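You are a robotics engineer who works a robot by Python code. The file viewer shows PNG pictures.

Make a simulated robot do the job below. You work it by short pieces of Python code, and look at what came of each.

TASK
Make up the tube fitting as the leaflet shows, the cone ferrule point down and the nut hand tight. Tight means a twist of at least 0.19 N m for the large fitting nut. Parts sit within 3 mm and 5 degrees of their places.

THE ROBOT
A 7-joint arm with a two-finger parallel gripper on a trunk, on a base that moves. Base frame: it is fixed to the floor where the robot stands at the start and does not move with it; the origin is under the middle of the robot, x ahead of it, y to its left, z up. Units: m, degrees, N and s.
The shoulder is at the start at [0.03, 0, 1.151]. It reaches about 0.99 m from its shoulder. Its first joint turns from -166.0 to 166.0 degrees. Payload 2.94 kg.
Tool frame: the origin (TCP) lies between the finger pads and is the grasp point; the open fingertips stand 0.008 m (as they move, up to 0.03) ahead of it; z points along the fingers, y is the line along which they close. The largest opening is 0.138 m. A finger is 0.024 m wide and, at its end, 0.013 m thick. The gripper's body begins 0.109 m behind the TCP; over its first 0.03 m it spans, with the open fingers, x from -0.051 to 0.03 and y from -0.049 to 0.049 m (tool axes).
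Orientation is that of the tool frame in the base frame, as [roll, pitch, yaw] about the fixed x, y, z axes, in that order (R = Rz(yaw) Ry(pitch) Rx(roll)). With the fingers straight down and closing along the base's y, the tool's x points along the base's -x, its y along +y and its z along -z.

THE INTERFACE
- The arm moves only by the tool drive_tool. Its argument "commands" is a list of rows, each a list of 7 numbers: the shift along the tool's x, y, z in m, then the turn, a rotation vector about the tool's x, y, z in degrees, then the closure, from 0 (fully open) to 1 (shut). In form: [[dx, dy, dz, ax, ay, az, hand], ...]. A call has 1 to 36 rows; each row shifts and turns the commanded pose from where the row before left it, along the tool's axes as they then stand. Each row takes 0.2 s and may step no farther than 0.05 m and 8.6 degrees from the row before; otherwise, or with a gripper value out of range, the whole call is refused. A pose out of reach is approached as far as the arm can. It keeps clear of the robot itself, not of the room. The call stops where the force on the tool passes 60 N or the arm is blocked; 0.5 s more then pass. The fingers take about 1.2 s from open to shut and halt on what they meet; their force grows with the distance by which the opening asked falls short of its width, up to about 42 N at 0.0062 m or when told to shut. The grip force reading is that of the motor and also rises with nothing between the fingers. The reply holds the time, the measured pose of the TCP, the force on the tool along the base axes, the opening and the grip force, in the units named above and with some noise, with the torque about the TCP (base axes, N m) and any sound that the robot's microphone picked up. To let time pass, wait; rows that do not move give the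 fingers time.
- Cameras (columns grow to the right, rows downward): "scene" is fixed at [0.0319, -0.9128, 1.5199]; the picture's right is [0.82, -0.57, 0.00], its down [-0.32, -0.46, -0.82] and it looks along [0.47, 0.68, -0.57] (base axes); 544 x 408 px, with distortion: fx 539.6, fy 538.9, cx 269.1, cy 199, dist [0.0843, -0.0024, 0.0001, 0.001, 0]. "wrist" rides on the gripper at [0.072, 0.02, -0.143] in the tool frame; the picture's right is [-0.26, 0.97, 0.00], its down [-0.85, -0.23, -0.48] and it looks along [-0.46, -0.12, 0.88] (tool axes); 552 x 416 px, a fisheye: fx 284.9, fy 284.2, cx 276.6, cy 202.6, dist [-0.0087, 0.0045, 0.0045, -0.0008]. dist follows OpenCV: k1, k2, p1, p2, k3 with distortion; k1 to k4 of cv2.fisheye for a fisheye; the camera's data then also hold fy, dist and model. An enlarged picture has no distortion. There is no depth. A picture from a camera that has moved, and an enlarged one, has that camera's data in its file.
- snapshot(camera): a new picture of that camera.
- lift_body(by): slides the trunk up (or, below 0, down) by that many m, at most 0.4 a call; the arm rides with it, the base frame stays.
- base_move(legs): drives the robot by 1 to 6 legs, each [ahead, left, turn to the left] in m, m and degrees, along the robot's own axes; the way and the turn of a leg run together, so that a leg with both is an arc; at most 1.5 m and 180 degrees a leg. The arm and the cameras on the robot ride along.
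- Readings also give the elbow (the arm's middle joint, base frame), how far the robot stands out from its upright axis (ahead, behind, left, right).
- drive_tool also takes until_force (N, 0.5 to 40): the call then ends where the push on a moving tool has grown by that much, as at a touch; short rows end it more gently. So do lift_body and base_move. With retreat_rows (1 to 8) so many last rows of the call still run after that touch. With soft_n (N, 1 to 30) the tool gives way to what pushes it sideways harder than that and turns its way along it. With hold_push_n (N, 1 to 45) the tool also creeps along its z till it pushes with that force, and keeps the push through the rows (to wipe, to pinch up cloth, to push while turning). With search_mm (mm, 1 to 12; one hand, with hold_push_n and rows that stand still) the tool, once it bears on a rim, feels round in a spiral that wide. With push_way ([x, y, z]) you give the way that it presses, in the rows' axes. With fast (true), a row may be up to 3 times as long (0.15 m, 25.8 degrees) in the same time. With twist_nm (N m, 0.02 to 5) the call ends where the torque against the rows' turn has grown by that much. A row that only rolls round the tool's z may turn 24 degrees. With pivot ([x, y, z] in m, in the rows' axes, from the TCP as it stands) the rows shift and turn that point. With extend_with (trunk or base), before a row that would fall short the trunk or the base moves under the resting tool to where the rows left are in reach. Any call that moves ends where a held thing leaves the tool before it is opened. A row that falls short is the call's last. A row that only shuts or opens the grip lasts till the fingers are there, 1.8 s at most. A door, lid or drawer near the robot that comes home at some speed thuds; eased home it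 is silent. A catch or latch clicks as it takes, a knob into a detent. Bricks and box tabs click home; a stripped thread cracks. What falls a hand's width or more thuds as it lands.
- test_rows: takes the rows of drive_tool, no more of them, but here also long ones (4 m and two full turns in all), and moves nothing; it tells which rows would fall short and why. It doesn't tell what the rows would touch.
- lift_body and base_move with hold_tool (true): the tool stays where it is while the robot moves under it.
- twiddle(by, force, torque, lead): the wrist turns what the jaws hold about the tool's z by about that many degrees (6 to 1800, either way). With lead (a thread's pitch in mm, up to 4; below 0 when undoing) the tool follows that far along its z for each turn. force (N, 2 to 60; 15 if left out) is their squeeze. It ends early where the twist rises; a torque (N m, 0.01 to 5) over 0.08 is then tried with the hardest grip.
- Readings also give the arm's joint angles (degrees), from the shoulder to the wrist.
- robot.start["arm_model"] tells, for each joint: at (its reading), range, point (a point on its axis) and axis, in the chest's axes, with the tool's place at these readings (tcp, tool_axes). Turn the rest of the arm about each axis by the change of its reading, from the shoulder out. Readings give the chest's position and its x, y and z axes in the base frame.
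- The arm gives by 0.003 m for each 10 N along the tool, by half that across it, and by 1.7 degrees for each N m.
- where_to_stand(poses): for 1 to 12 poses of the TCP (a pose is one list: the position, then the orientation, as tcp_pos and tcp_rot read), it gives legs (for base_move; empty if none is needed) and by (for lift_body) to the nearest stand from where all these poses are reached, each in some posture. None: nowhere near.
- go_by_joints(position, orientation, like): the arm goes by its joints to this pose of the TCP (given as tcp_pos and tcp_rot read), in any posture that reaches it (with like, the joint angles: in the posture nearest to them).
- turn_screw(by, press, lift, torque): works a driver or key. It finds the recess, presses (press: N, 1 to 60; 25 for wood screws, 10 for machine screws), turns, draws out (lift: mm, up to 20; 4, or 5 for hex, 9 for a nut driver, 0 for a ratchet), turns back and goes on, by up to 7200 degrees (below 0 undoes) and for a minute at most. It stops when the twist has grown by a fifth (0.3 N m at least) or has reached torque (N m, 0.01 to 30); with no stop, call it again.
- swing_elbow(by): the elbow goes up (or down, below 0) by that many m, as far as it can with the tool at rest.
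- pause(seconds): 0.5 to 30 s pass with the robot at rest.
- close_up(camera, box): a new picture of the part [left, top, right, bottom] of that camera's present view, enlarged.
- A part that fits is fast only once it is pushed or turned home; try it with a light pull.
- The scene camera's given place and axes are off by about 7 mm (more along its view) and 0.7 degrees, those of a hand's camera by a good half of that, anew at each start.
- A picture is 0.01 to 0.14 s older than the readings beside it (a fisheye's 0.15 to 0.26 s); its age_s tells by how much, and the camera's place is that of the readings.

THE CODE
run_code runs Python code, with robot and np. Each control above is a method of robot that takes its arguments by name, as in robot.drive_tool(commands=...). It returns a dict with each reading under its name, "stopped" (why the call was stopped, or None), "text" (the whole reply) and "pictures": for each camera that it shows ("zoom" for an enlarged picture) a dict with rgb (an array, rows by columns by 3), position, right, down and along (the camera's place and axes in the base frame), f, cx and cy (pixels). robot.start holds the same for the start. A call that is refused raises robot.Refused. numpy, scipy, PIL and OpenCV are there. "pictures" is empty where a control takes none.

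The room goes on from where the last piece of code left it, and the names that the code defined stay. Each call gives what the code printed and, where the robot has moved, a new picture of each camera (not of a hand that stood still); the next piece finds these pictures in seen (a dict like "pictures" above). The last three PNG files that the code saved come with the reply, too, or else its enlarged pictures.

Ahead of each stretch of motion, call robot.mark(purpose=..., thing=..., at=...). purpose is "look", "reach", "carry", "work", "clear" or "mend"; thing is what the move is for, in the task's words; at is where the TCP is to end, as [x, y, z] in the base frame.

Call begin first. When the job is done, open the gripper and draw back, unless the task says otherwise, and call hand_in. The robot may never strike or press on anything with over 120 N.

Request:
begin()

```text
The code runs in /workdir/runs/start0.
clock: 0.0
tcp_pos: [0.1819, -0.3036, 1.0866]
tcp_rot: [-179.9, -0.1, -179.9]
force: [-0.1, 1.1, -0.8]
torque: [0.0, -0.01, -0.02]
grip_width: 0.1383
finger_force: 0.1
joint angles: [-1.4, -4.0, -62.8, 123.2, -4.2, 58.8, -59.2]
elbow: [0.0224, -0.0321, 1.5115]
trunk travel left (down, up): [-0.371, 0.082]
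robot x, y, heading: [0.002, -0.0015, 0.0]
stands out: [0.283, 0.283, 0.283, 0.397]
chest position: [0.0002, -0.0, 1.1519]
chest axes: [[1.0, 0.0, 0.0], [0.0, 1.0, 0.0], [0.0, 0.0, 1.0]]
at 0 s; pictures: scene, wrist
```

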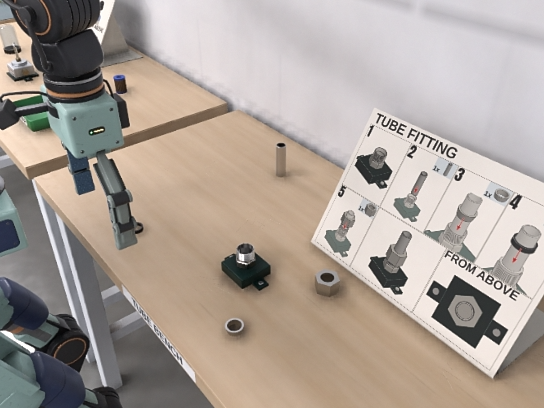

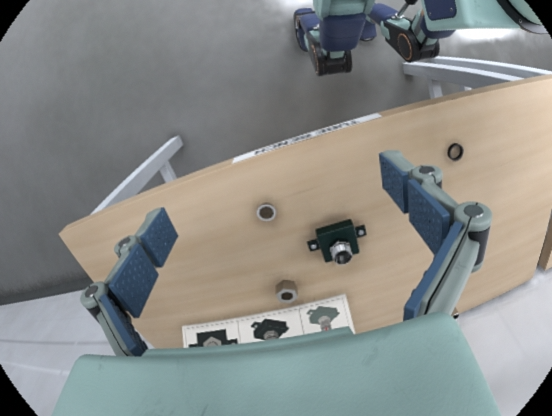

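```python
print(robot.start.keys())
print(robot.start['arm_model'])
from PIL import Image
def cu(cam, box, name):
    r = robot.close_up(camera=cam, box=box)
    p = r['pictures']['zoom']
    Image.fromarray(p['rgb']).save(name)
    return p
p1=cu('scene',[310,100,544,380],'a.png')
p2=cu('scene',[345,120,455,230],'b.png')
p3=cu('scene',[424,160,544,300],'c.png')
print({k:v for k,v in p1.items() if k!='rgb'}, p1['rgb'].shape)
```

```text
dict_keys(['stopped', 'text', 'clock', 'tcp_pos', 'tcp_rot', 'force', 'torque', 'grip_width', 'finger_force', 'joint angles', 'elbow', 'trunk travel left (down, up)', 'robot x, y, heading', 'stands out', 'chest position', 'chest axes', 'pictures', 'arm_model'])
{'at': [-1.36, -4.04, -62.76, 123.17, -4.19, 58.76, -59.16], 'range': [[-164.0, 164.0], [-84.0, 118.0], [-147.0, 147.0], [2.0, 147.0], [-164.0, 164.0], [-115.0, 115.0], [-172.0, 172.0]], 'point': [[0.03, 0.0, -0.14], [0.03, 0.0, 0.0], [0.0224, -0.0002, 0.1077], [0.021, -0.0306, 0.3602], [0.077, -0.1293, 0.3313], [0.1813, -0.304, 0.2078], [0.1813, -0.304, 0.1378]], 'axis': [[0.0, 0.0, -1.0], [-0.0238, 0.9997, 0.0], [-0.0704, -0.0017, 0.9975], [0.8757, 0.4787, 0.0626], [0.4383, -0.734, -0.5188], [0.8586, 0.5127, 0.0001], [-0.0001, 0.0003, -1.0]], 'slides': [False, False, False, False, False, False, False], 'tcp': [0.1813, -0.3039, -0.0642], 'tool_axes': [[-1.0, 0.0001, 0.0001], [0.0001, 1.0, 0.0003], [-0.0001, 0.0003, -1.0]]}
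{'position': array([ 0.0319, -0.9128,  1.5199]), 'right': array([ 0.8191, -0.5736,  0.    ]), 'down': array([-0.3242, -0.463 , -0.8249]), 'along': array([ 0.4732,  0.6757, -0.5653]), 'f': 794.4, 'cx': 138.9, 'cy': 145.3, 'age_s': 0.081} (410, 544, 3)
at 0 s; pictures: a.png, b.png, c.png
```

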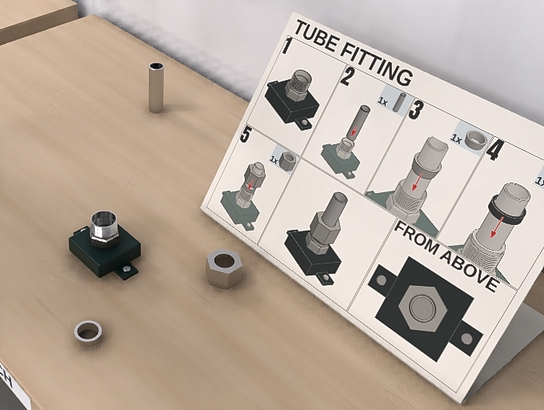

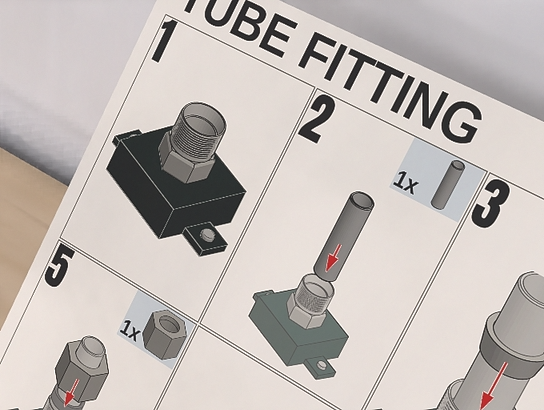

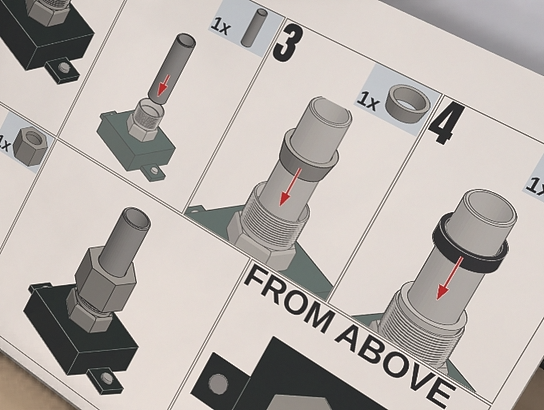

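```python
def cu(cam, c, half, name=None):
    box=[c[0]-half*4/3,c[1]-half,c[0]+half*4/3,c[1]+half]
    r = robot.close_up(camera=cam, box=[float(b) for b in box])
    p = r['pictures']['zoom']
    if name: Image.fromarray(p['rgb']).save(name)
    return p
S={}
S['cone']=cu('scene',(234,327),24)
S['body']=cu('scene',(246,264),34)
S['nut']=cu('scene',(327,283),24)
S['tube']=cu('scene',(281,160),26)
S['back']=cu('scene',(137,228),24)
S['l3']=cu('scene',(462,220),34)
def tile(ps,name,nc=2):
    ims=[p['rgb'] if isinstance(p,dict) else p for p in ps]
    h=max(i.shape[0] for i in ims); w=max(i.shape[1] for i in ims)
    nr=(len(ims)+nc-1)//nc
    out=np.zeros((h*nr,w*nc,3),np.uint8)
    for k,i in enumerate(ims):
        out[(k//nc)*h:(k//nc)*h+i.shape[0],(k%nc)*w:(k%nc)*w+i.shape[1]]=i
    Image.fromarray(out).save(name)
tile([S['cone'],S['body']],'a.png')
tile([S['nut'],S['tube']],'b.png')
tile([S['back'],S['l3']],'c.png')
for k,p in S.items(): print(k,{k:v for k,v in p.items() if k!='rgb'}, p['rgb'].shape)
```

```text
cone {'position': array([ 0.0319, -0.9128,  1.5199]), 'right': array([ 0.8191, -0.5736,  0.    ]), 'down': array([-0.3242, -0.463 , -0.8249]), 'along': array([ 0.4732,  0.6757, -0.5653]), 'f': 4603.0, 'cx': 570.1, 'cy': -882.3, 'age_s': 0.081} (410, 544, 3)
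body {'position': array([ 0.0319, -0.9128,  1.5199]), 'right': array([ 0.8191, -0.5736,  0.    ]), 'down': array([-0.3242, -0.463 , -0.8249]), 'along': array([ 0.4732,  0.6757, -0.5653]), 'f': 3244.3, 'cx': 410.5, 'cy': -185.5, 'age_s': 0.081} (410, 544, 3)
nut {'position': array([ 0.0319, -0.9128,  1.5199]), 'right': array([ 0.8191, -0.5736,  0.    ]), 'down': array([-0.3242, -0.463 , -0.8249]), 'along': array([ 0.4732,  0.6757, -0.5653]), 'f': 4603.0, 'cx': -220.3, 'cy': -510.2, 'age_s': 0.081} (410, 544, 3)
tube {'position': array([ 0.0319, -0.9128,  1.5199]), 'right': array([ 0.8191, -0.5736,  0.    ]), 'down': array([-0.3242, -0.463 , -0.8249]), 'along': array([ 0.4732,  0.6757, -0.5653]), 'f': 4232.4, 'cx': 178.9, 'cy': 510.7, 'age_s': 0.081} (410, 544, 3)
back {'position': array([ 0.0319, -0.9128,  1.5199]), 'right': array([ 0.8191, -0.5736,  0.    ]), 'down': array([-0.3242, -0.463 , -0.8249]), 'along': array([ 0.4732,  0.6757, -0.5653]), 'f': 4605.4, 'cx': 1393.3, 'cy': -42.3, 'age_s': 0.081} (410, 544, 3)
l3 {'position': array([ 0.0319, -0.9128,  1.5199]), 'right': array([ 0.8191, -0.5736,  0.    ]), 'down': array([-0.3242, -0.463 , -0.8249]), 'along': array([ 0.4732,  0.6757, -0.5653]), 'f': 3270.7, 'cx': -881.9, 'cy': 78.4, 'age_s': 0.081} (410, 544, 3)
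at 0 s; pictures: a.png, b.png, c.png
```

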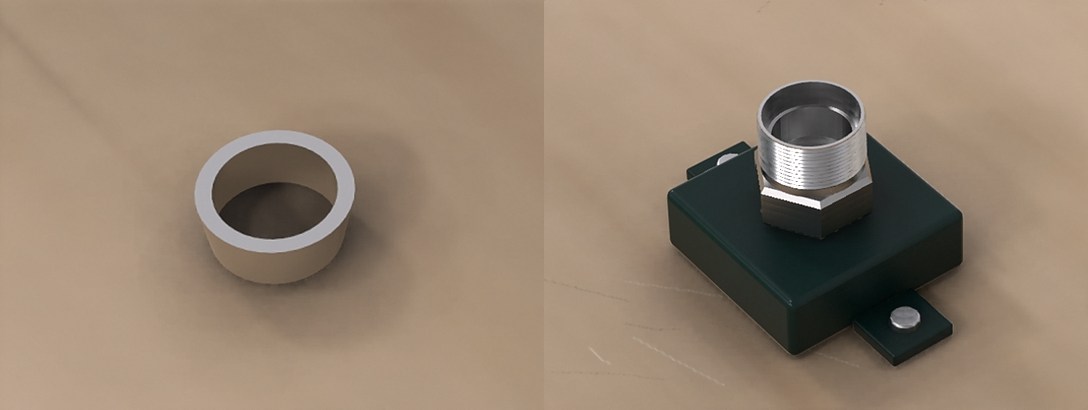

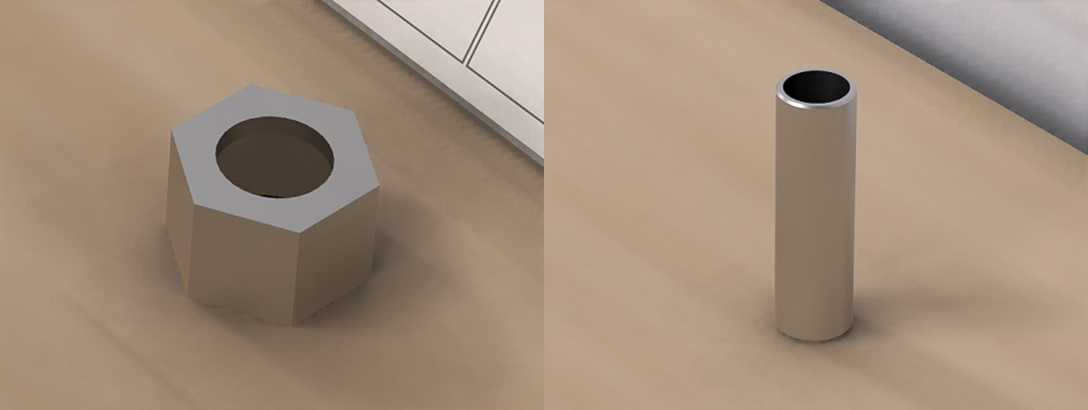

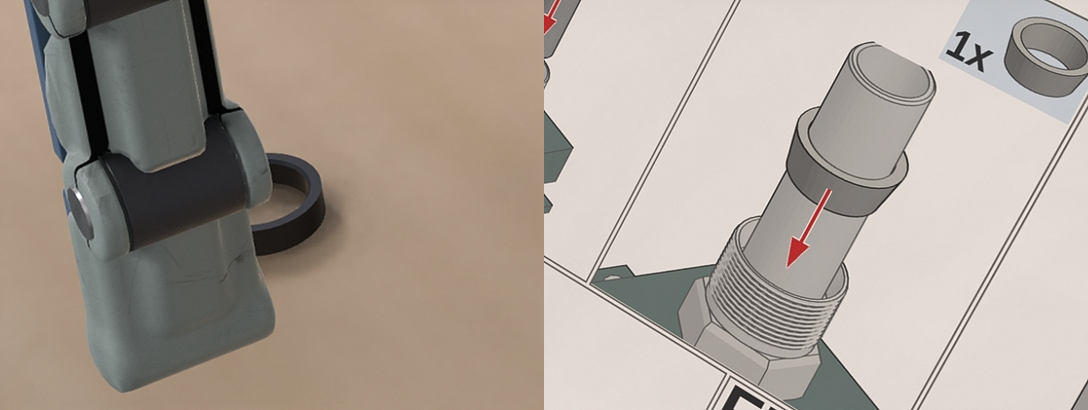

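```python
W={}
W['cone']=cu('wrist',(266,212),24)
W['body']=cu('wrist',(338,243),34)
W['nut']=cu('wrist',(287,292),24)
W['back']=cu('wrist',(455,152),24)
tile([W['cone'],W['body']],'a.png')
tile([W['nut'],W['back']],'b.png')
for k,p in W.items(): print(k,{k:v for k,v in p.items() if k!='rgb'}, p['rgb'].shape)
for c in ['scene','wrist']: print({k:v for k,v in robot.start['pictures'][c].items() if k!='rgb'})
Image.fromarray(robot.start['pictures']['wrist']['rgb']).resize((1104,832),Image.LANCZOS).save('c.png')
```

```text
cone {'position': array([ 0.1086, -0.2856,  1.2292]), 'right': array([ 2.629e-01,  9.649e-01, -4.000e-04]), 'down': array([ 0.8488, -0.231 ,  0.4757]), 'along': array([ 0.4588, -0.1253, -0.8797]), 'f': 2059.2, 'cx': 353.6, 'cy': 206.4, 'age_s': 0.231} (552, 552, 3)
body {'position': array([ 0.1086, -0.2856,  1.2292]), 'right': array([ 2.629e-01,  9.649e-01, -4.000e-04]), 'down': array([ 0.8488, -0.231 ,  0.4757]), 'along': array([ 0.4588, -0.1253, -0.8797]), 'f': 1589.2, 'cx': -89.8, 'cy': 33.6, 'age_s': 0.231} (552, 552, 3)
nut {'position': array([ 0.1086, -0.2856,  1.2292]), 'right': array([ 2.629e-01,  9.649e-01, -4.000e-04]), 'down': array([ 0.8488, -0.231 ,  0.4757]), 'along': array([ 0.4588, -0.1253, -0.8797]), 'f': 2059.2, 'cx': 195.1, 'cy': -404.1, 'age_s': 0.231} (552, 552, 3)
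back {'position': array([ 0.1086, -0.2856,  1.2292]), 'right': array([ 2.629e-01,  9.649e-01, -4.000e-04]), 'down': array([ 0.8488, -0.231 ,  0.4757]), 'along': array([ 0.4588, -0.1253, -0.8797]), 'f': 1470.9, 'cx': -835.3, 'cy': 598.6, 'age_s': 0.231} (552, 552, 3)
{'position': array([ 0.0319, -0.9128,  1.5199]), 'right': array([ 0.8191, -0.5736,  0.    ]), 'down': array([-0.3242, -0.463 , -0.8249]), 'along': array([ 0.4732,  0.6757, -0.5653]), 'f': 539.6, 'cx': 269.1, 'cy': 199.0, 'fy': 538.9, 'dist': array([ 0.0843, -0.0024,  0.0001,  0.001 ,  0.    ]), 'model': 'radial', 'age_s': 0.081}
{'position': array([ 0.1086, -0.2856,  1.2292]), 'right': array([ 2.629e-01,  9.649e-01, -4.000e-04]), 'down': array([ 0.8488, -0.231 ,  0.4757]), 'along': array([ 0.4588, -0.1253, -0.8797]), 'f': 284.9, 'cx': 276.6, 'cy': 202.6, 'fy': 284.2, 'dist': array([-0.0087,  0.0045,  0.0045, -0.0008]), 'model': 'fisheye', 'age_s': 0.231}
at 0 s; pictures: a.png, b.png, c.png
```

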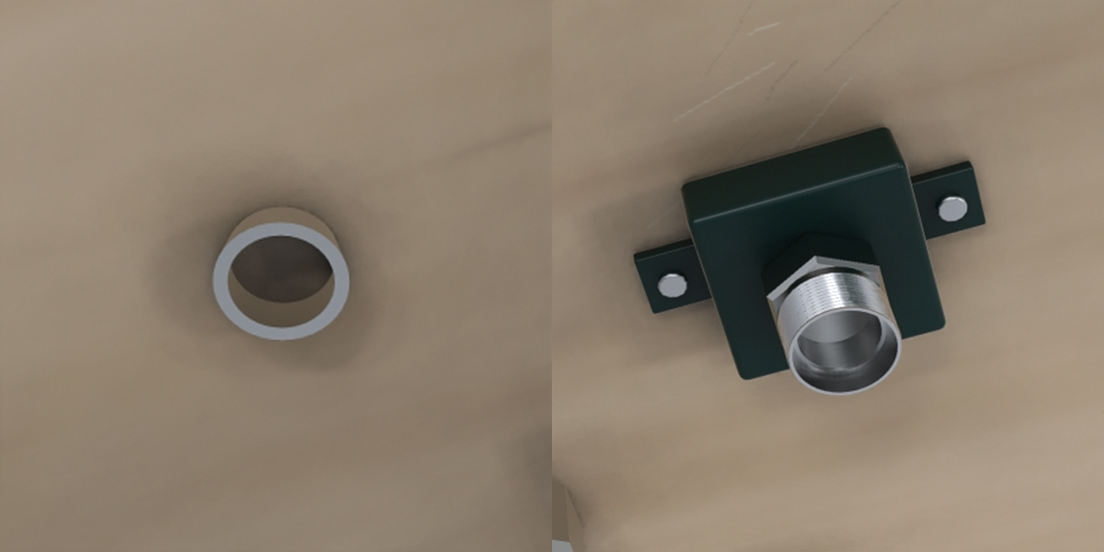

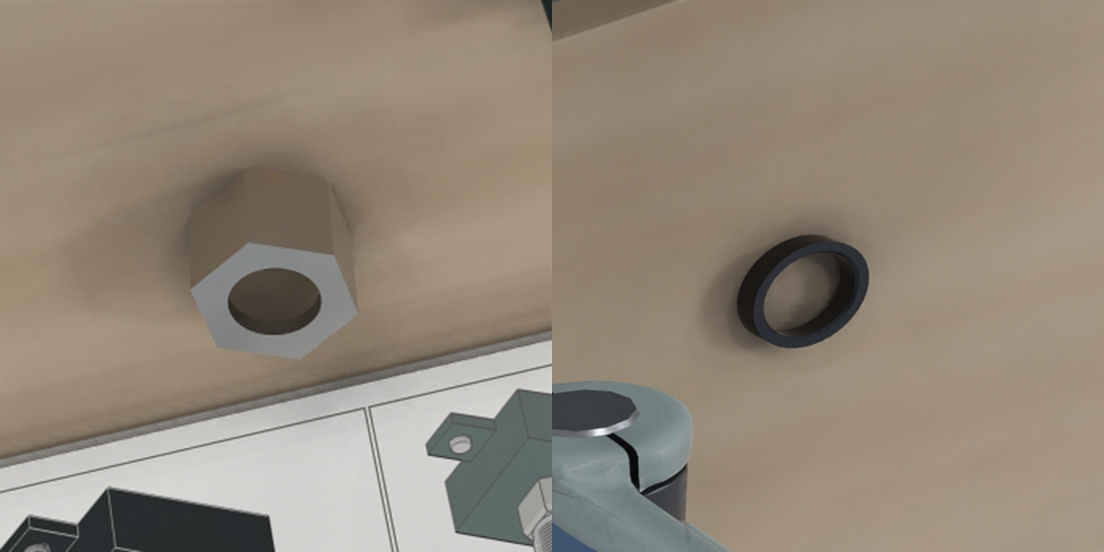

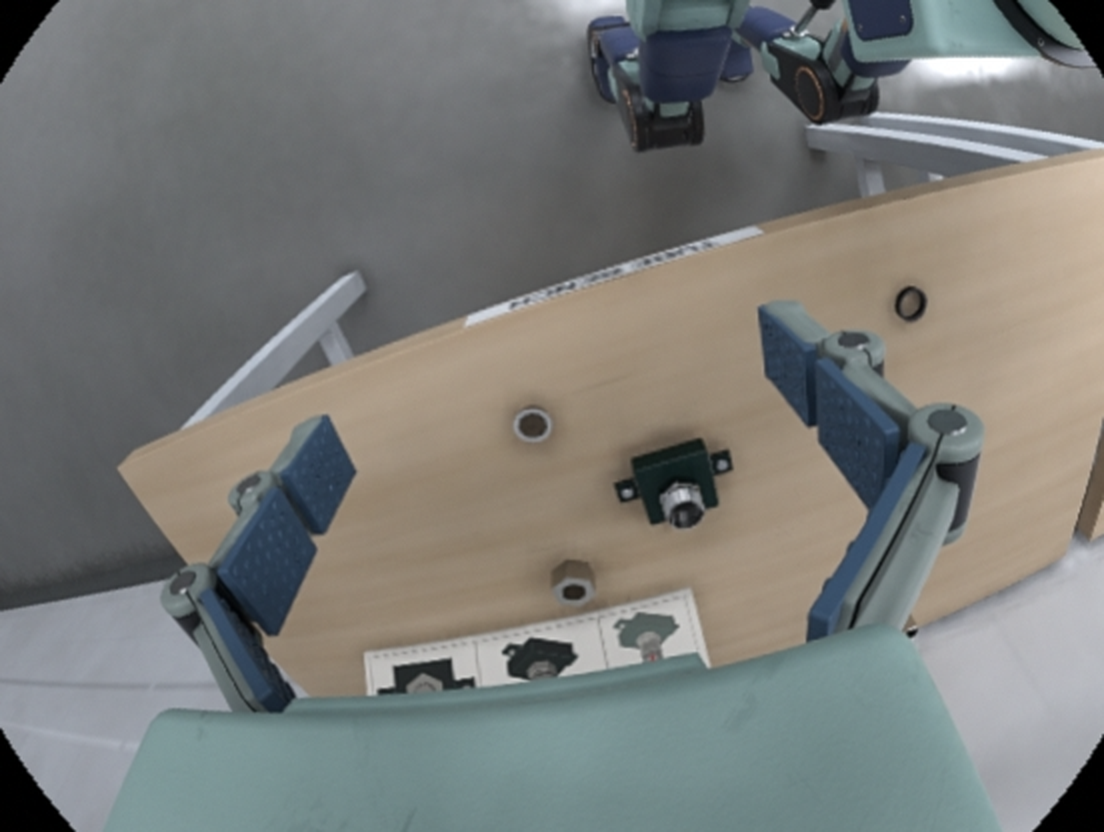

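```python
np.set_printoptions(precision=4,suppress=True)
from scipy.spatial.transform import Rotation as Rot
from scipy.optimize import least_squares
import cv2
def ray(p,uv):
    d=np.array(p['along'])+np.array(p['right'])*(uv[0]-p['cx'])/p['f']+np.array(p['down'])*(uv[1]-p['cy'])/p['f']
    return np.array(p['position']),d/np.linalg.norm(d)
def tri(obs):
    A=np.zeros((3,3));b=np.zeros(3)
    rs=[ray(p,uv) for p,uv in obs]
    for o,d in rs:
        M=np.eye(3)-np.outer(d,d);A+=M;b+=M@o
    x=np.linalg.solve(A,b)
    return x,[np.linalg.norm(np.cross(x-o,d)) for o,d in rs]
def onz(p,uv,z):
    o,d=ray(p,uv);return o+d*(z-o[2])/d[2]
def proj(p,X):
    v=np.asarray(X)-p['position']
    z=v@p['along']
    return np.stack([p['cx']+p['f']*(v@p['right'])/z,p['cy']+p['f']*(v@p['down'])/z],-1)
pts={'cone':[(S['cone'],(275,191)),(W['cone'],(281,281))],
'body':[(S['body'],(811.5-544,114.5)),(W['body'],(845-552,351))],
'screwR':[(S['body'],(905-544,316)),(W['body'],(672-552,286))],
'nut':[(S['nut'],(275,157)),(W['nut'],(275,301))],
'back':[(S['back'],(270,191)),(W['back'],(811-552,294))]}
for k,o in pts.items(): print(k,tri(o))
z=tri(pts['cone'])[0][2]
print(np.linalg.norm(onz(S['cone'],(195,193),z)-onz(S['cone'],(355,188),z)),np.linalg.norm(onz(W['cone'],(213,281),z)-onz(W['cone'],(350,281),z)))
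```

```text
cone (array([ 0.3398, -0.3637,  0.8277]), [np.float64(0.006721066508319294), np.float64(0.006721066508319372)])
body (array([ 0.4333, -0.256 ,  0.8728]), [np.float64(0.008074056179570641), np.float64(0.008074056179570709)])
screwR (array([ 0.4357, -0.302 ,  0.8232]), [np.float64(0.007941401671240843), np.float64(0.007941401671240847)])
nut (array([ 0.5328, -0.3759,  0.8398]), [np.float64(0.008122006150673633), np.float64(0.008122006150673407)])
back (array([ 0.3131, -0.0219,  0.8321]), [np.float64(0.009263624809962352), np.float64(0.009263624809962318)])
0.03171597775193696 0.03097161010631048
at 0 s; pictures: none, as the robot has not moved
```

```python
W['fl']=cu('wrist',(150,250),40)
W['fr']=cu('wrist',(410,195),40)
S['fn']=cu('scene',(120,220),30)
S['ff']=cu('scene',(82,172),30)
tile([W['fl'],W['fr']],'a.png')
tile([S['fn'],S['ff']],'b.png')
print(onz(S['tube'],(815-544,325),0.815))
```

```text
[ 0.705  -0.0022  0.815 ]
at 0 s; pictures: a.png, b.png
```

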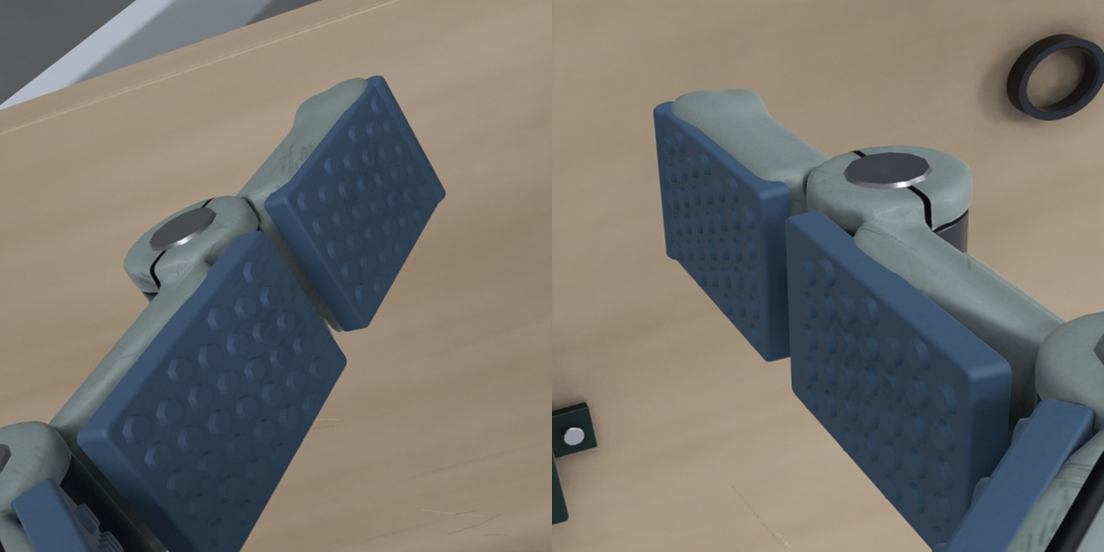

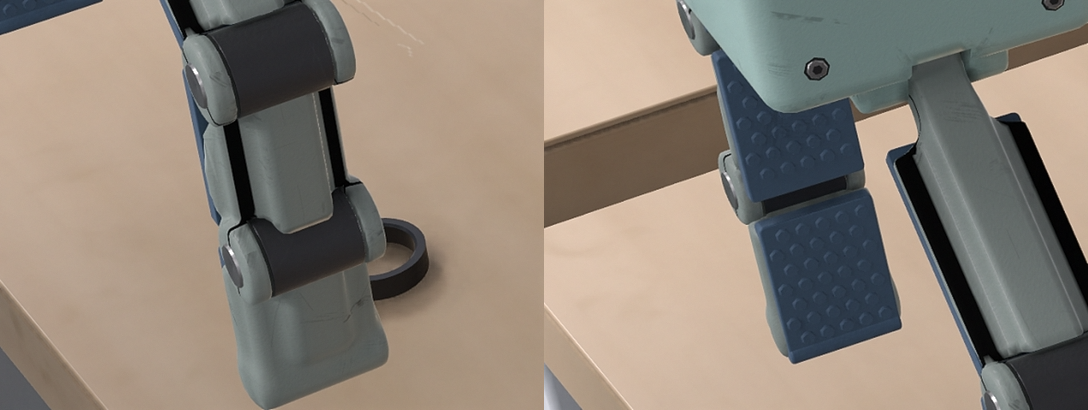

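```python
def RT(r): return Rot.from_euler('xyz',r['tcp_rot'],degrees=True).as_matrix(), np.array(r['tcp_pos'])
R0,t0=RT(robot.start)
for sy,key in [(-1,'fl'),(1,'fr')]:
    for sx in (1,-1):
        for z in (0.008,-0.025):
            X=t0+R0@np.array([sx*0.012,sy*0.069,z])
            print(key,sx,z,proj(W[key],X), proj(S['ff' if sy>0 else 'fn'],X))
p=W['fl']
print(R0.T@(p['position']-t0),R0.T@p['right'],R0.T@p['down'],R0.T@p['along'])
r=robot.snapshot(camera='wrist'); print(r.keys()); print(r['text'])
r=robot.close_up(camera='wrist',box=[100,100,200,200]); print(r.keys()); print(r['text'])
print({k:v for k,v in r['pictures']['zoom'].items() if k!='rgb'})
```

```text
fl 1 0.008 [406.3624  60.1078] [216.4291 436.1594]
fl 1 -0.025 [317.9715 182.833 ] [186.4773 294.49  ]
fl -1 0.008 [471.1448 182.8298] [338.9051 388.504 ]
fl -1 -0.025 [401.3601 319.9229] [312.8465 247.9206]
fr 1 0.008 [150.7784  82.2841] [220.4601 414.867 ]
fr 1 -0.025 [261.5319 170.2313] [187.9635 281.7542]
fr -1 0.008 [162.1592 235.9391] [332.3116 377.8534]
fr -1 -0.025 [266.361  349.4697] [303.0141 245.8252]
[ 0.0735  0.0179 -0.1425] [-0.2646  0.9644 -0.0017] [-0.8476 -0.2333 -0.4768] [-0.4601 -0.1246  0.8791]
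dict_keys(['stopped', 'text', 'taken', 'pictures'])
taken
dict_keys(['stopped', 'text', '4.03 times; it has an f, cx and cy of its own', 'pictures'])
4.03 times; it has an f, cx and cy of its own
{'position': array([ 0.1086, -0.2856,  1.2292]), 'right': array([ 0.2629,  0.9649, -0.0004]), 'down': array([ 0.8488, -0.231 ,  0.4757]), 'along': array([ 0.4588, -0.1253, -0.8797]), 'f': 1148.3, 'cx': 868.6, 'cy': 534.2, 'age_s': 0.231}
at 0 s; pictures: 020_zoom.png
```

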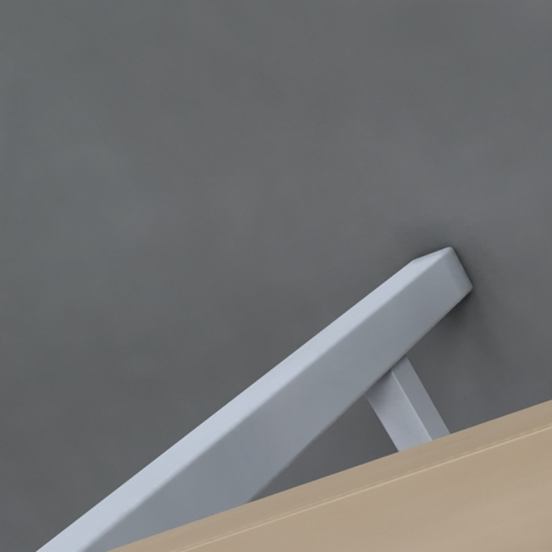

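```python
from scipy.ndimage import map_coordinates, gaussian_filter
def circ(c,r,n=120,R=None):
    a=np.linspace(0,2*np.pi,n,endpoint=False)
    P=np.stack([r*np.cos(a),r*np.sin(a),0*a],1)
    if R is not None: P=P@R.T
    return np.asarray(c)+P
def ell_res(e,P):
    (cx,cy),(A,B),ang=e
    t=np.radians(ang);d=P-[cx,cy]
    u=d[:,0]*np.cos(t)+d[:,1]*np.sin(t);v=-d[:,0]*np.sin(t)+d[:,1]*np.cos(t)
    a,b=A/2,B/2
    F=np.sqrt((u/a)**2+(v/b)**2)
    g=np.sqrt((u/a**2)**2+(v/b**2)**2)/F
    return (F-1)/g
def edge_search(p,uv,w,sig=1.0,closed=True,sign=0):
    im=p['rgb'].astype(float)
    im=np.stack([gaussian_filter(im[...,k],sig) for k in range(3)],-1)
    if closed:
        tg=np.roll(uv,-1,0)-np.roll(uv,1,0)
    else: tg=np.gradient(uv,axis=0)
    n=np.stack([tg[:,1],-tg[:,0]],1);n/=np.linalg.norm(n,axis=1)[:,None]
    if closed and np.mean(np.sum(n*(uv-uv.mean(0)),1))<0: n=-n
    s=np.arange(-w,w+.01,0.25)
    Q=uv[:,None,:]+s[None,:,None]*n[:,None,:]
    def samp(Q): return np.stack([map_coordinates(im[...,k],[Q[...,1],Q[...,0]],order=3,mode='nearest') for k in range(3)],-1)
    D=samp(Q+0.5*n[:,None,:])-samp(Q-0.5*n[:,None,:])
    G=np.linalg.norm(D,axis=-1) if sign==0 else sign*D.sum(-1)/3**.5
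    k=G.argmax(1);ok=(k>0)&(k<len(s)-1)
    P=Q[np.arange(len(uv)),k]
    H,Wd=im.shape[:2]
    ok&=(P[:,0]>2)&(P[:,0]<Wd-3)&(P[:,1]>2)&(P[:,1]<H-3)
    return P,G.max(1),ok
def fit_circle(p,c,r,ws=(7,3),gmin=2.0,mask=None,fix_r=False,sign=0,R=None,tol=1.0):
    c=np.array(c,float)
    Rm=np.eye(3) if R is None else R
    for w in ws:
        uv=proj(p,circ(c,r,R=R))
        P,G,ok=edge_search(p,uv,w,sign=sign)
        ok&=G>gmin
        if mask is not None: ok&=mask(P)
        P=P[ok]
        def bp(q):
            o,d=ray(p,q);return Rm.T@(o+d*((c-o)@Rm[:,2])/(d@Rm[:,2])-c)
        X=np.array([bp(q) for q in P])
        sc=p['f']/((c-p['position'])@p['along'])
        f=lambda x:(np.linalg.norm(X[:,:2]-x[:2]*1e-3,axis=1)-(r if fix_r else x[2]*1e-3))*sc
        s=least_squares(f,[0,0,r*1e3],loss='soft_l1',f_scale=1.0)
        s=least_squares(f,s.x,loss='cauchy',f_scale=0.5)
        c=c+Rm@np.array([s.x[0],s.x[1],0])*1e-3
        if not fix_r: r=s.x[2]*1e-3
        res=f(s.x)
    good=np.abs(res)<tol
    return c,r,P[good],res[good].std()
def draw(p,Ps,cols=((255,0,0),(0,255,0),(0,128,255),(255,255,0)),k=1):
    im=cv2.resize(p['rgb'],None,fx=k,fy=k,interpolation=cv2.INTER_CUBIC) if k!=1 else p['rgb'].copy()
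    for i,P in enumerate(Ps):
        for q in np.atleast_2d(P):
            x,y=int(round((q[0]+.5)*k-.5)),int(round((q[1]+.5)*k-.5))
            if 0<=x<im.shape[1] and 0<=y<im.shape[0]: im[y,x]=cols[i%len(cols)]
    return im
OBS=[]  # (cam, poseid, picture, kind, name, pts)
ims=[]
def addc(cam,pid,p,name,uv,z,rs,mask=None,ws=(7,3),store=True):
    Ps=[]
    for nm,r in rs.items():
        c,rr,P,sd=fit_circle(p,onz(p,uv,z),r,mask=mask,ws=ws)
        print(cam,name,nm,c,round(rr*2000,2),len(P),round(sd,2))
        if store: OBS.append((cam,pid,p,'circ',(name,nm),P))
        Ps.append(P)
    ims.append(draw(p,Ps))
addc('s',None,S['cone'],'cone',(275,191),0.828,{'o':0.0158,'i':0.0124})
addc('w',0,W['cone'],'cone',(281,281),0.828,{'o':0.0155,'i':0.0122})
addc('s',None,S['body'],'body',(267.5,114.5),0.873,{'o':0.0168},ws=(3,2))
addc('w',0,W['body'],'body',(293,351),0.873,{'o':0.0162},ws=(3,2))
addc('s',None,S['nut'],'nut',(275,157),0.84,{'i':0.0126})
addc('w',0,W['nut'],'nut',(275,301),0.84,{'i':0.0126})
addc('w',0,W['back'],'back',(259,294),0.825,{'o':0.0152,'i':0.0122},ws=(4,2))
addc('s',None,S['tube'],'tube',(272,86),0.90,{'i':0.0105},ws=(4,2))
tile(ims[:4],'a.png');tile(ims[4:],'b.png')
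```

```text
s cone o [ 0.3471 -0.3605  0.828 ] 31.95 120 0.32
s cone i [ 0.3471 -0.3605  0.828 ] 25.06 120 0.24
w cone o [ 0.3322 -0.3637  0.828 ] 30.82 120 0.18
w cone i [ 0.3322 -0.3637  0.828 ] 24.15 120 0.13
s body o [ 0.442  -0.2491  0.873 ] 32.37 52 0.39
w body o [ 0.4219 -0.2577  0.873 ] 31.36 77 0.48
s nut i [ 0.5425 -0.3697  0.84  ] 25.62 120 0.3
w nut i [ 0.5212 -0.3765  0.84  ] 24.64 120 0.13
w back o [ 0.3067 -0.0212  0.825 ] 30.64 113 0.15
w back i [ 0.3065 -0.021   0.825 ] 25.33 82 0.35
s tube i [ 0.7046 -0.0015  0.9   ] 20.45 120 0.27
at 0 s; pictures: a.png, b.png
```

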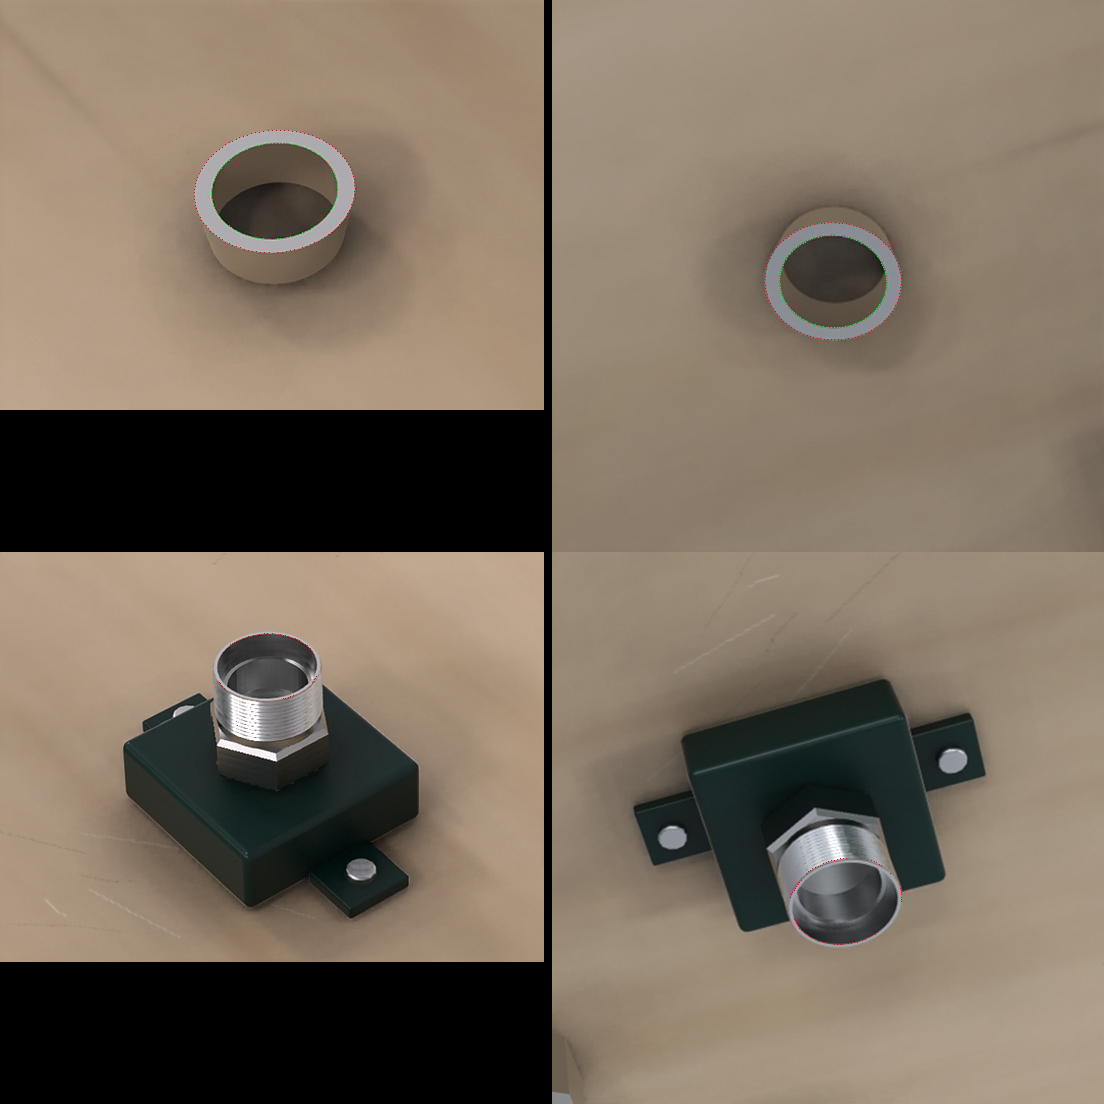

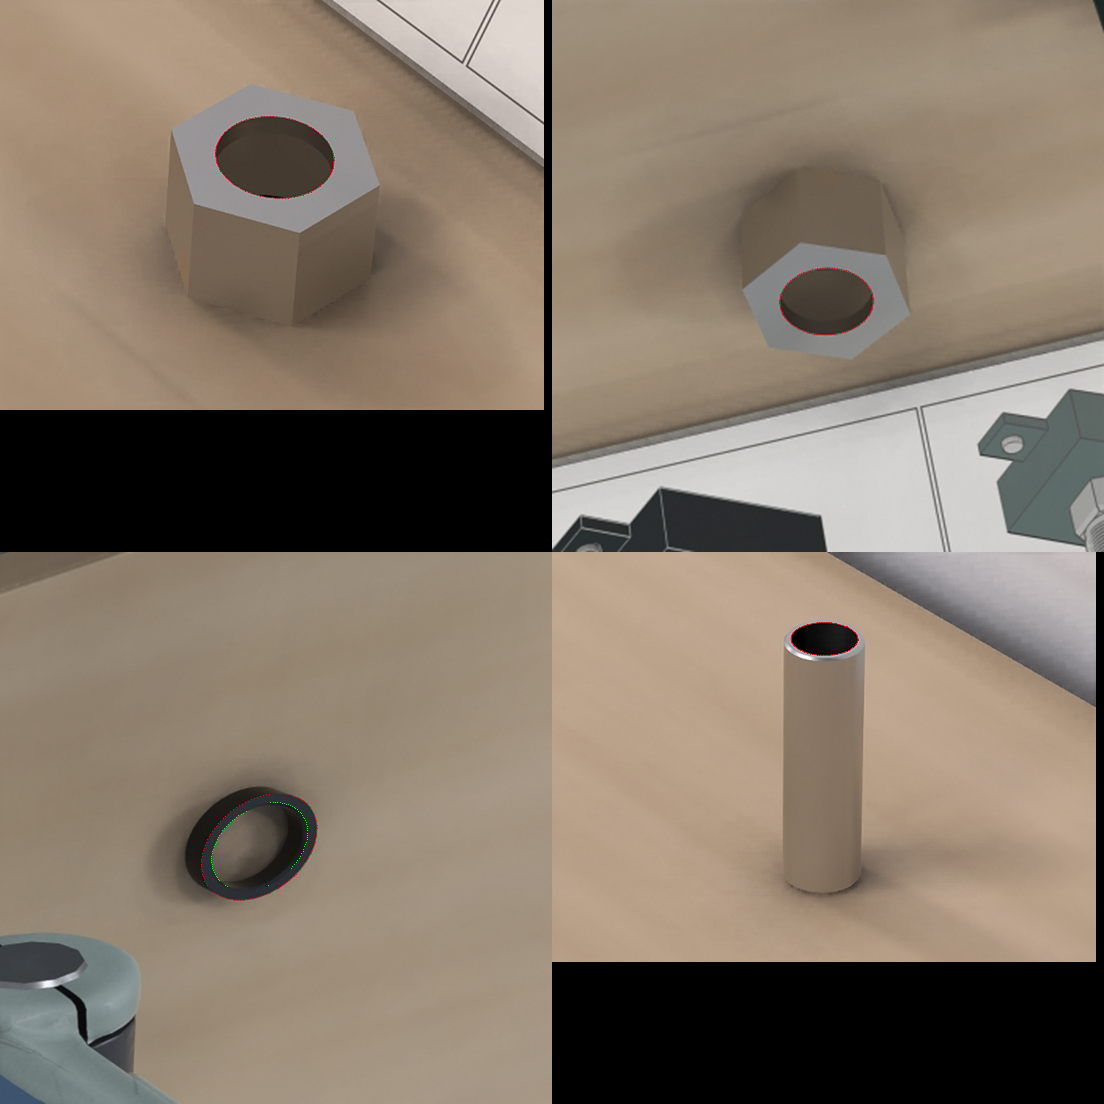

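```python
POSE={0:(R0,t0)}
def camRT(p): return np.stack([p['right'],p['down'],p['along']],1),np.array(p['position'])
PAR={ # name:(init, prior sigma) in mm / deg
'wt':([0,0,0],3.),'wr':([0,0,0],0.35),'st':([0,0,0],[6,6,10.]),'sr':([0,0,0],0.6),
'wf':([0],0.2),'sf':([0],0.2),
'cone':([340,-363,828],50.),'body':([433,-256,873],50.),'nut':([533,-376,840],50.),'back':([313,-22,825],50.),'tube':([700,-2,900],50.),
'cone_o':([15.5],5.),'cone_i':([12.2],5.),'body_o':([16],5.),'nut_i':([12.5],5.),'back_o':([15.3],5.),'back_i':([12.3],5.),'tube_i':([10],5.),
'nutR':([24],5.),'nutA':([0],60.),'table':([815],50.),
'pad':([12,69.15,8,-25],[.7,.5,1.,5]),'cap':([14,80,-27],10.),'scrR':([435,-302,823],50.),'scrL':([435,-210,823],50.)}
X={k:np.array(v[0],float) for k,v in PAR.items()}
def corr(p,cam,x=None,pid=None):
    x=X if x is None else x
    Rc,tc=camRT(p)
    t=tc+Rc@x[cam+'t']*1e-3
    R=Rc@Rot.from_rotvec(np.radians(x[cam+'r'])).as_matrix()
    if cam=='w' and pid is not None and f'pt{pid}' in x:
        dR=Rot.from_rotvec(np.radians(x[f'pr{pid}'])).as_matrix()
        tt=POSE[pid][1]
        t=tt+dR@(t-tt)+x[f'pt{pid}']*1e-3;R=dR@R
    q=dict(p);q.update(position=t,right=R[:,0],down=R[:,1],along=R[:,2],f=p['f']*(1+x[cam+'f'][0]/100))
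    return q
def toolpt(x,pid,v):
    R,t=POSE[pid]
    dR=Rot.from_rotvec(np.radians(x[f'pr{pid}'])).as_matrix()
    return t+x[f'pt{pid}']*1e-3+dR@R@(np.array(v)*1e-3)
def addpar(k,v,s):
    PAR[k]=(list(v),s);X[k]=np.array(v,float)
def addpose(pid,RTt):
    POSE[pid]=RTt;addpar(f'pt{pid}',[0,0,0],0.4);addpar(f'pr{pid}',[0,0,0],0.08)
addpose(0,(R0,t0))
def addp(cam,pid,p,fn,uv,sig=1.0,name=''): OBS.append((cam,pid,p,'pt',(fn,sig,name),np.array(uv,float)))
def nutc(k,top=True):
    def f(x):
        a=np.radians(x['nutA'][0]+60*k)
        return np.array([x['nut'][0]+x['nutR'][0]*np.cos(a),x['nut'][1]+x['nutR'][0]*np.sin(a),x['nut'][2] if top else x['table'][0]])*1e-3
    return f
def nutk(p,uv,cuv,z=0.84):
    d=onz(p,uv,z)-onz(p,cuv,z);return np.degrees(np.arctan2(d[1],d[0]))
sc_=[(251,84),(354,111),(379,185),(300,233),(194,204),(171,131)]
wr_=[(249,242),(334,255),(358,314),(301,359),(217,347),(191,290)]
print([nutk(S['nut'],u,(275,157)) for u in sc_],[nutk(W['nut'],u,(275,301)) for u in wr_])
A0=nutk(S['nut'],sc_[0],(275,157))%60
addpar('nutA',[A0],30.)
kk=lambda a:int(round((a-A0)/60))
for u in sc_: addp('s',None,S['nut'],nutc(kk(nutk(S['nut'],u,(275,157)))),u,1.,'nutc')
for u in wr_: addp('w',0,W['nut'],nutc(kk(nutk(W['nut'],u,(275,301)))),u,1.,'nutc')
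for u,ut in [((294,324),sc_[3]),((188,295),sc_[4])]: addp('s',None,S['nut'],nutc(kk(nutk(S['nut'],ut,(275,157))),False),u,1.5,'nutb')
for u,ut in [((249,167),wr_[0]),((328,180),wr_[1])]: addp('w',0,W['nut'],nutc(kk(nutk(W['nut'],ut,(275,301))),False),u,1.5,'nutb')
def padc(pid,sx,sy,zi): return lambda x: toolpt(x,pid,[sx*x['pad'][0],sy*x['pad'][1],x['pad'][zi]])
for (sx,zi),u in zip([(1,2),(-1,2),(1,3),(-1,3)],[(383,75),(447,195),(279,204),(366,328)]): addp('w',0,W['fl'],padc(0,sx,-1,zi),u,3,'pad')
for (sx,zi),u in zip([(1,2),(-1,2),(1,3),(-1,3)],[(101,105),(115,257),(211,194),(215,361)]): addp('w',0,W['fr'],padc(0,sx,1,zi),u,3,'pad')
for (sx,zi),u in zip([(1,2),(-1,2),(1,3),(-1,3)],[(248,363),(358,327),(213,227),(326,191)]): addp('s',None,S['ff'],padc(0,sx,1,zi),u,3,'pad')
addp('s',None,S['body'],lambda x:x['scrR']*1e-3,(361,316),1.5,'scr')
addp('w',0,W['body'],lambda x:x['scrR']*1e-3,(120,286),1.5,'scr')
addp('w',0,W['body'],lambda x:x['scrL']*1e-3,(401,209),1.5,'scr')
addp('s',None,S['tube'],lambda x:np.array([x['tube'][0],x['tube'][1],x['table'][0]])*1e-3,(270.5,322),3,'tubeb')
addp('s',None,S['back'],lambda x:x['back']*1e-3,(270,191),8,'back')
def resid(x,verbose=False):
    out=[]
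    for cam,pid,p,kind,nm,P in OBS:
        q=corr(p,cam,x,pid)
        if kind=='pt':
            r=(proj(q,nm[0](x))-P)
            if verbose and np.abs(r).max()>1.5*nm[1]: print(cam,pid,nm[2],P,r)
            r=r/nm[1]
        else:
            c=x[nm[0]]*1e-3;rad=x[nm[0].rstrip('0123456789')+'_'+nm[1]][0]*1e-3
            d=q['along']+np.outer((P[:,0]-q['cx'])/q['f'],q['right'])+np.outer((P[:,1]-q['cy'])/q['f'],q['down'])
            Xp=q['position']+d*((c[2]-q['position'][2])/d[:,2])[:,None]
            sc=q['f']/((c-q['position'])@q['along'])
            r=(np.linalg.norm(Xp-c,axis=1)-rad)*sc
            if verbose: print(cam,pid,nm,'mean %.2f sd %.2f'%(r.mean(),r.std()))
            r=r/0.5*np.sqrt(6/len(P))
        out.append(r)
    for k,(v,s) in PAR.items(): out.append((x[k]-v)/np.array(s))
    return np.concatenate(out)
def BA(verbose=True):
    keys=list(PAR);ns=np.cumsum([0]+[len(X[k]) for k in keys])
    un=lambda v:{k:v[ns[i]:ns[i+1]] for i,k in enumerate(keys)}
    s=least_squares(lambda v:resid(un(v)),np.concatenate([X[k] for k in keys]),loss='soft_l1',f_scale=2.,x_scale='jac',max_nfev=30)
    X.update(un(s.x));sd=un(np.sqrt(np.diag(np.linalg.inv(s.jac.T@s.jac))))
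    resid(X,verbose);print('cost',s.cost)
    for k in keys: print(k,np.round(X[k],2),np.round(sd[k],2))
BA()
```

```text
[np.float64(62.76422476248253), np.float64(3.3257997166858635), np.float64(-57.16562948343128), np.float64(-117.22883186027495), np.float64(-176.76476534915994), np.float64(124.32740624899247)] [np.float64(-176.74755322170515), np.float64(122.75733409971684), np.float64(62.504821041807205), np.float64(3.53270854604792), np.float64(-56.746179198403674), np.float64(-115.53620302947881)]
s None ('cone', 'o') mean 0.01 sd 0.23
s None ('cone', 'i') mean 0.04 sd 0.18
w 0 ('cone', 'o') mean -0.01 sd 0.18
w 0 ('cone', 'i') mean -0.05 sd 0.14
s None ('body', 'o') mean -0.20 sd 0.44
w 0 ('body', 'o') mean 0.20 sd 0.50
s None ('nut', 'i') mean 0.04 sd 0.28
w 0 ('nut', 'i') mean -0.05 sd 0.25
w 0 ('back', 'o') mean -0.00 sd 0.29
w 0 ('back', 'i') mean -0.00 sd 0.49
s None ('tube', 'i') mean 0.00 sd 0.21
s None nutc [171. 131.] [-0.0647 -2.0334]
s None nutb [294. 324.] [-2.4893  0.6737]
w 0 nutb [249. 167.] [-3.3562  1.4397]
w 0 pad [279. 204.] [ 5.8609 -0.2877]
w 0 pad [366. 328.] [2.3753 5.2602]
w 0 pad [101. 105.] [ 2.7801 -5.3028]
w 0 pad [115. 257.] [  2.9593 -11.4453]
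w 0 pad [211. 194.] [-5.8902  0.3844]
s None back [270. 191.] [-16.4192  -5.8962]
cost 57.5093686798038
wt [ 5.53 -0.67 -7.19] [0.71 1.27 2.4 ]
wr [-0.34 -0.01  0.24] [0.17 0.21 0.12]
st [-2.23  3.11  0.32] [3.46 2.74 6.13]
sr [-0.2  -0.26 -0.1 ] [0.15 0.22 0.14]
wf [-0.11] [0.19]
sf [-0.06] [0.2]
cone [ 339.48 -360.78  823.4 ] [1.87 1.08 4.28]
body [ 432.13 -251.81  870.78] [2.7  1.42 4.14]
nut [ 530.5  -373.97  840.93] [3.67 1.47 4.52]
back [311.32 -11.53 827.16] [3.63 5.64 7.8 ]
tube [691.23  -5.89 897.67] [5.46 3.97 4.25]
cone_o [15.95] [0.14]
cone_i [12.5] [0.11]
body_o [16.18] [0.16]
nut_i [12.67] [0.12]
back_o [15.58] [0.31]
back_i [12.9] [0.26]
tube_i [10.14] [0.11]
nutR [23.24] [0.23]
nutA [3.17] [0.26]
table [814.] [4.74]
pad [ 11.73  69.35   3.46 -30.55] [0.18 0.46 2.54 2.52]
cap [ 14.  80. -27.] [10. 10. 10.]
scrR [ 435.35 -298.59  820.73] [2.84 1.41 4.61]
scrL [ 541.02 -180.99  676.8 ] [61.31 14.   78.8 ]
pt0 [ 0.23 -0.03  0.37] [0.42 0.4  0.46]
pr0 [-0.   -0.05 -0.05] [0.08 0.08 0.09]
at 0 s; pictures: none, as the robot has not moved
```

```python
from scipy.interpolate import CubicSpline, PchipInterpolator
def Rdown(yaw=0): return Rot.from_euler('z',yaw,degrees=True).as_matrix()@np.diag([-1.,1,-1])
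ST={'R':R0,'t':t0,'g':0.0,'r':robot.start}
def bez(P,u):
    P=[np.array(p,float) for p in P]
    while len(P)>1: P=[a*(1-u)+b*u for a,b in zip(P[:-1],P[1:])]
    return P[0]
def mkrows(t1,R1=None,g1=None,via=(),step=0.042,n=None,t_from=None,R_from=None,gspan=(0,1),rspan=(0,1),nmin=2):
    ta=ST['t'] if t_from is None else t_from;Ra=ST['R'] if R_from is None else R_from
    R1=Ra if R1 is None else R1;g0=ST['g'];g1=g0 if g1 is None else g1
    us=np.linspace(0,1,400);C=np.array([bez([ta,*via,t1],u) for u in us])
    L=np.r_[0,np.cumsum(np.linalg.norm(np.diff(C,axis=0),axis=1))]+us*1e-9
    rv=Rot.from_matrix(Ra.T@R1).as_rotvec()
    if n is None: n=int(max(nmin,np.ceil(L[-1]*1.34/step),np.ceil(np.degrees(np.linalg.norm(rv))*1.34/7.5/(rspan[1]-rspan[0]))))
    tt=(np.arange(n)+.5)/n;v=np.sin(np.clip(np.minimum(tt,1-tt)/0.25,0,1)*np.pi/2)**2+0.02
    s=np.cumsum(v)/v.sum()
    rows=[];tp=ta;Rp=Ra
    for si in s:
        t=np.array([np.interp(si*L[-1],L,C[:,k]) for k in range(3)])
        R=Ra@Rot.from_rotvec(rv*np.clip((si-rspan[0])/(rspan[1]-rspan[0]),0,1)).as_matrix()
        g=g0+(g1-g0)*np.clip((si-gspan[0])/(gspan[1]-gspan[0]),0,1)
        rows.append([*map(float,Rp.T@(t-tp)),*map(float,np.degrees(Rot.from_matrix(Rp.T@R).as_rotvec())),float(g)])
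        tp,Rp=t,R
    return rows
def upd(r,show=True):
    ST['R'],ST['t']=RT(r);ST['r']=r
    if show: print(r['text'])
def drive(rows,show=True,**kw):
    r=robot.drive_tool(commands=rows,**kw);ST['g']=rows[-1][6];upd(r,show);return r
tgt=[0.690,-0.006,0.975]
rows=mkrows(tgt,Rdown(0),0.55,via=[[0.67,-0.02,1.08]])
print(len(rows));print(robot.test_rows(commands=rows)['text'])
print(robot.where_to_stand(poses=[[0.69,-0.006,0.89,180,0,180],[0.34,-0.36,0.84,180,0,180],[0.31,-0.015,0.84,180,0,180],[0.53,-0.374,0.85,180,0,180],[0.432,-0.252,0.9,180,0,180],[0.432,-0.252,1.0,180,0,180]])['text'])
```

```text
20
every row is in reach
legs: [[0.075, -0.075, 0.0]]
by: -0.2
at 0 s; pictures: scene, wrist
```

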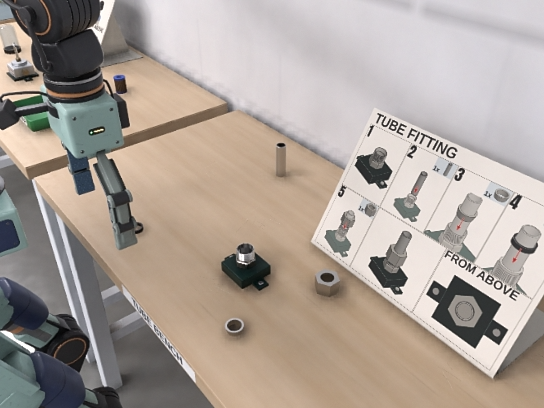

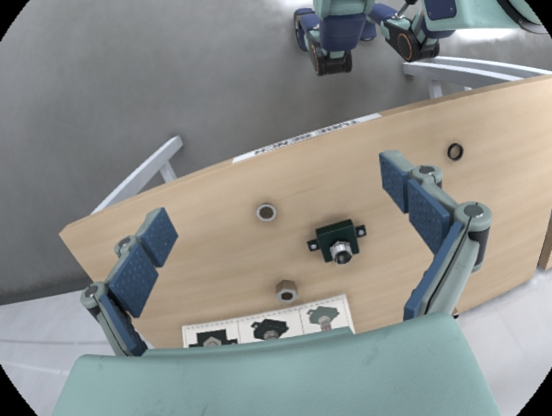

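```python
ps=[[0.69,-0.006,0.89],[0.34,-0.36,0.84],[0.31,-0.015,0.84],[0.53,-0.374,0.85],[0.432,-0.252,0.9],[0.432,-0.252,1.0]]
for p in ps: print(p,robot.where_to_stand(poses=[p+[180,0,180]])['text'].replace('\n',' '))
way=[[0.69,-0.006,0.975],[0.69,-0.006,0.89],[0.69,-0.006,1.0],[0.432,-0.252,1.0],[0.432,-0.252,0.92],[0.432,-0.252,1.0],[0.34,-0.36,0.95],[0.34,-0.36,0.84],[0.34,-0.36,0.97],[0.432,-0.252,1.0],[0.432,-0.252,0.9],[0.432,-0.252,1.0],[0.31,-0.015,0.95],[0.31,-0.015,0.835],[0.31,-0.015,0.97],[0.432,-0.252,1.0],[0.432,-0.252,0.9],[0.432,-0.252,1.0],[0.53,-0.374,0.97],[0.53,-0.374,0.84]]
def longrows(way,Rs=None):
    tp,Rp=ST['t'],ST['R'];rows=[]
    for i,w in enumerate(way):
        R=Rdown(0) if Rs is None else Rs[i]
        rows.append([*map(float,Rp.T@(np.array(w)-tp)),*map(float,np.degrees(Rot.from_matrix(Rp.T@R).as_rotvec())),0.5]);tp,Rp=np.array(w),R
    return rows
print(robot.test_rows(commands=longrows(way))['text'])
```

```text
[0.69, -0.006, 0.89] legs: [[0.075, 0.0, 0.0]] by: -0.1
[0.34, -0.36, 0.84] legs: [] by: 0.0
[0.31, -0.015, 0.84] legs: [] by: 0.0
[0.53, -0.374, 0.85] legs: [[0.075, 0.0, 0.0]] by: -0.1
[0.432, -0.252, 0.9] legs: [] by: 0.0
[0.432, -0.252, 1.0] legs: [] by: 0.0
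every row is in reach
at 0 s; pictures: scene, wrist
```

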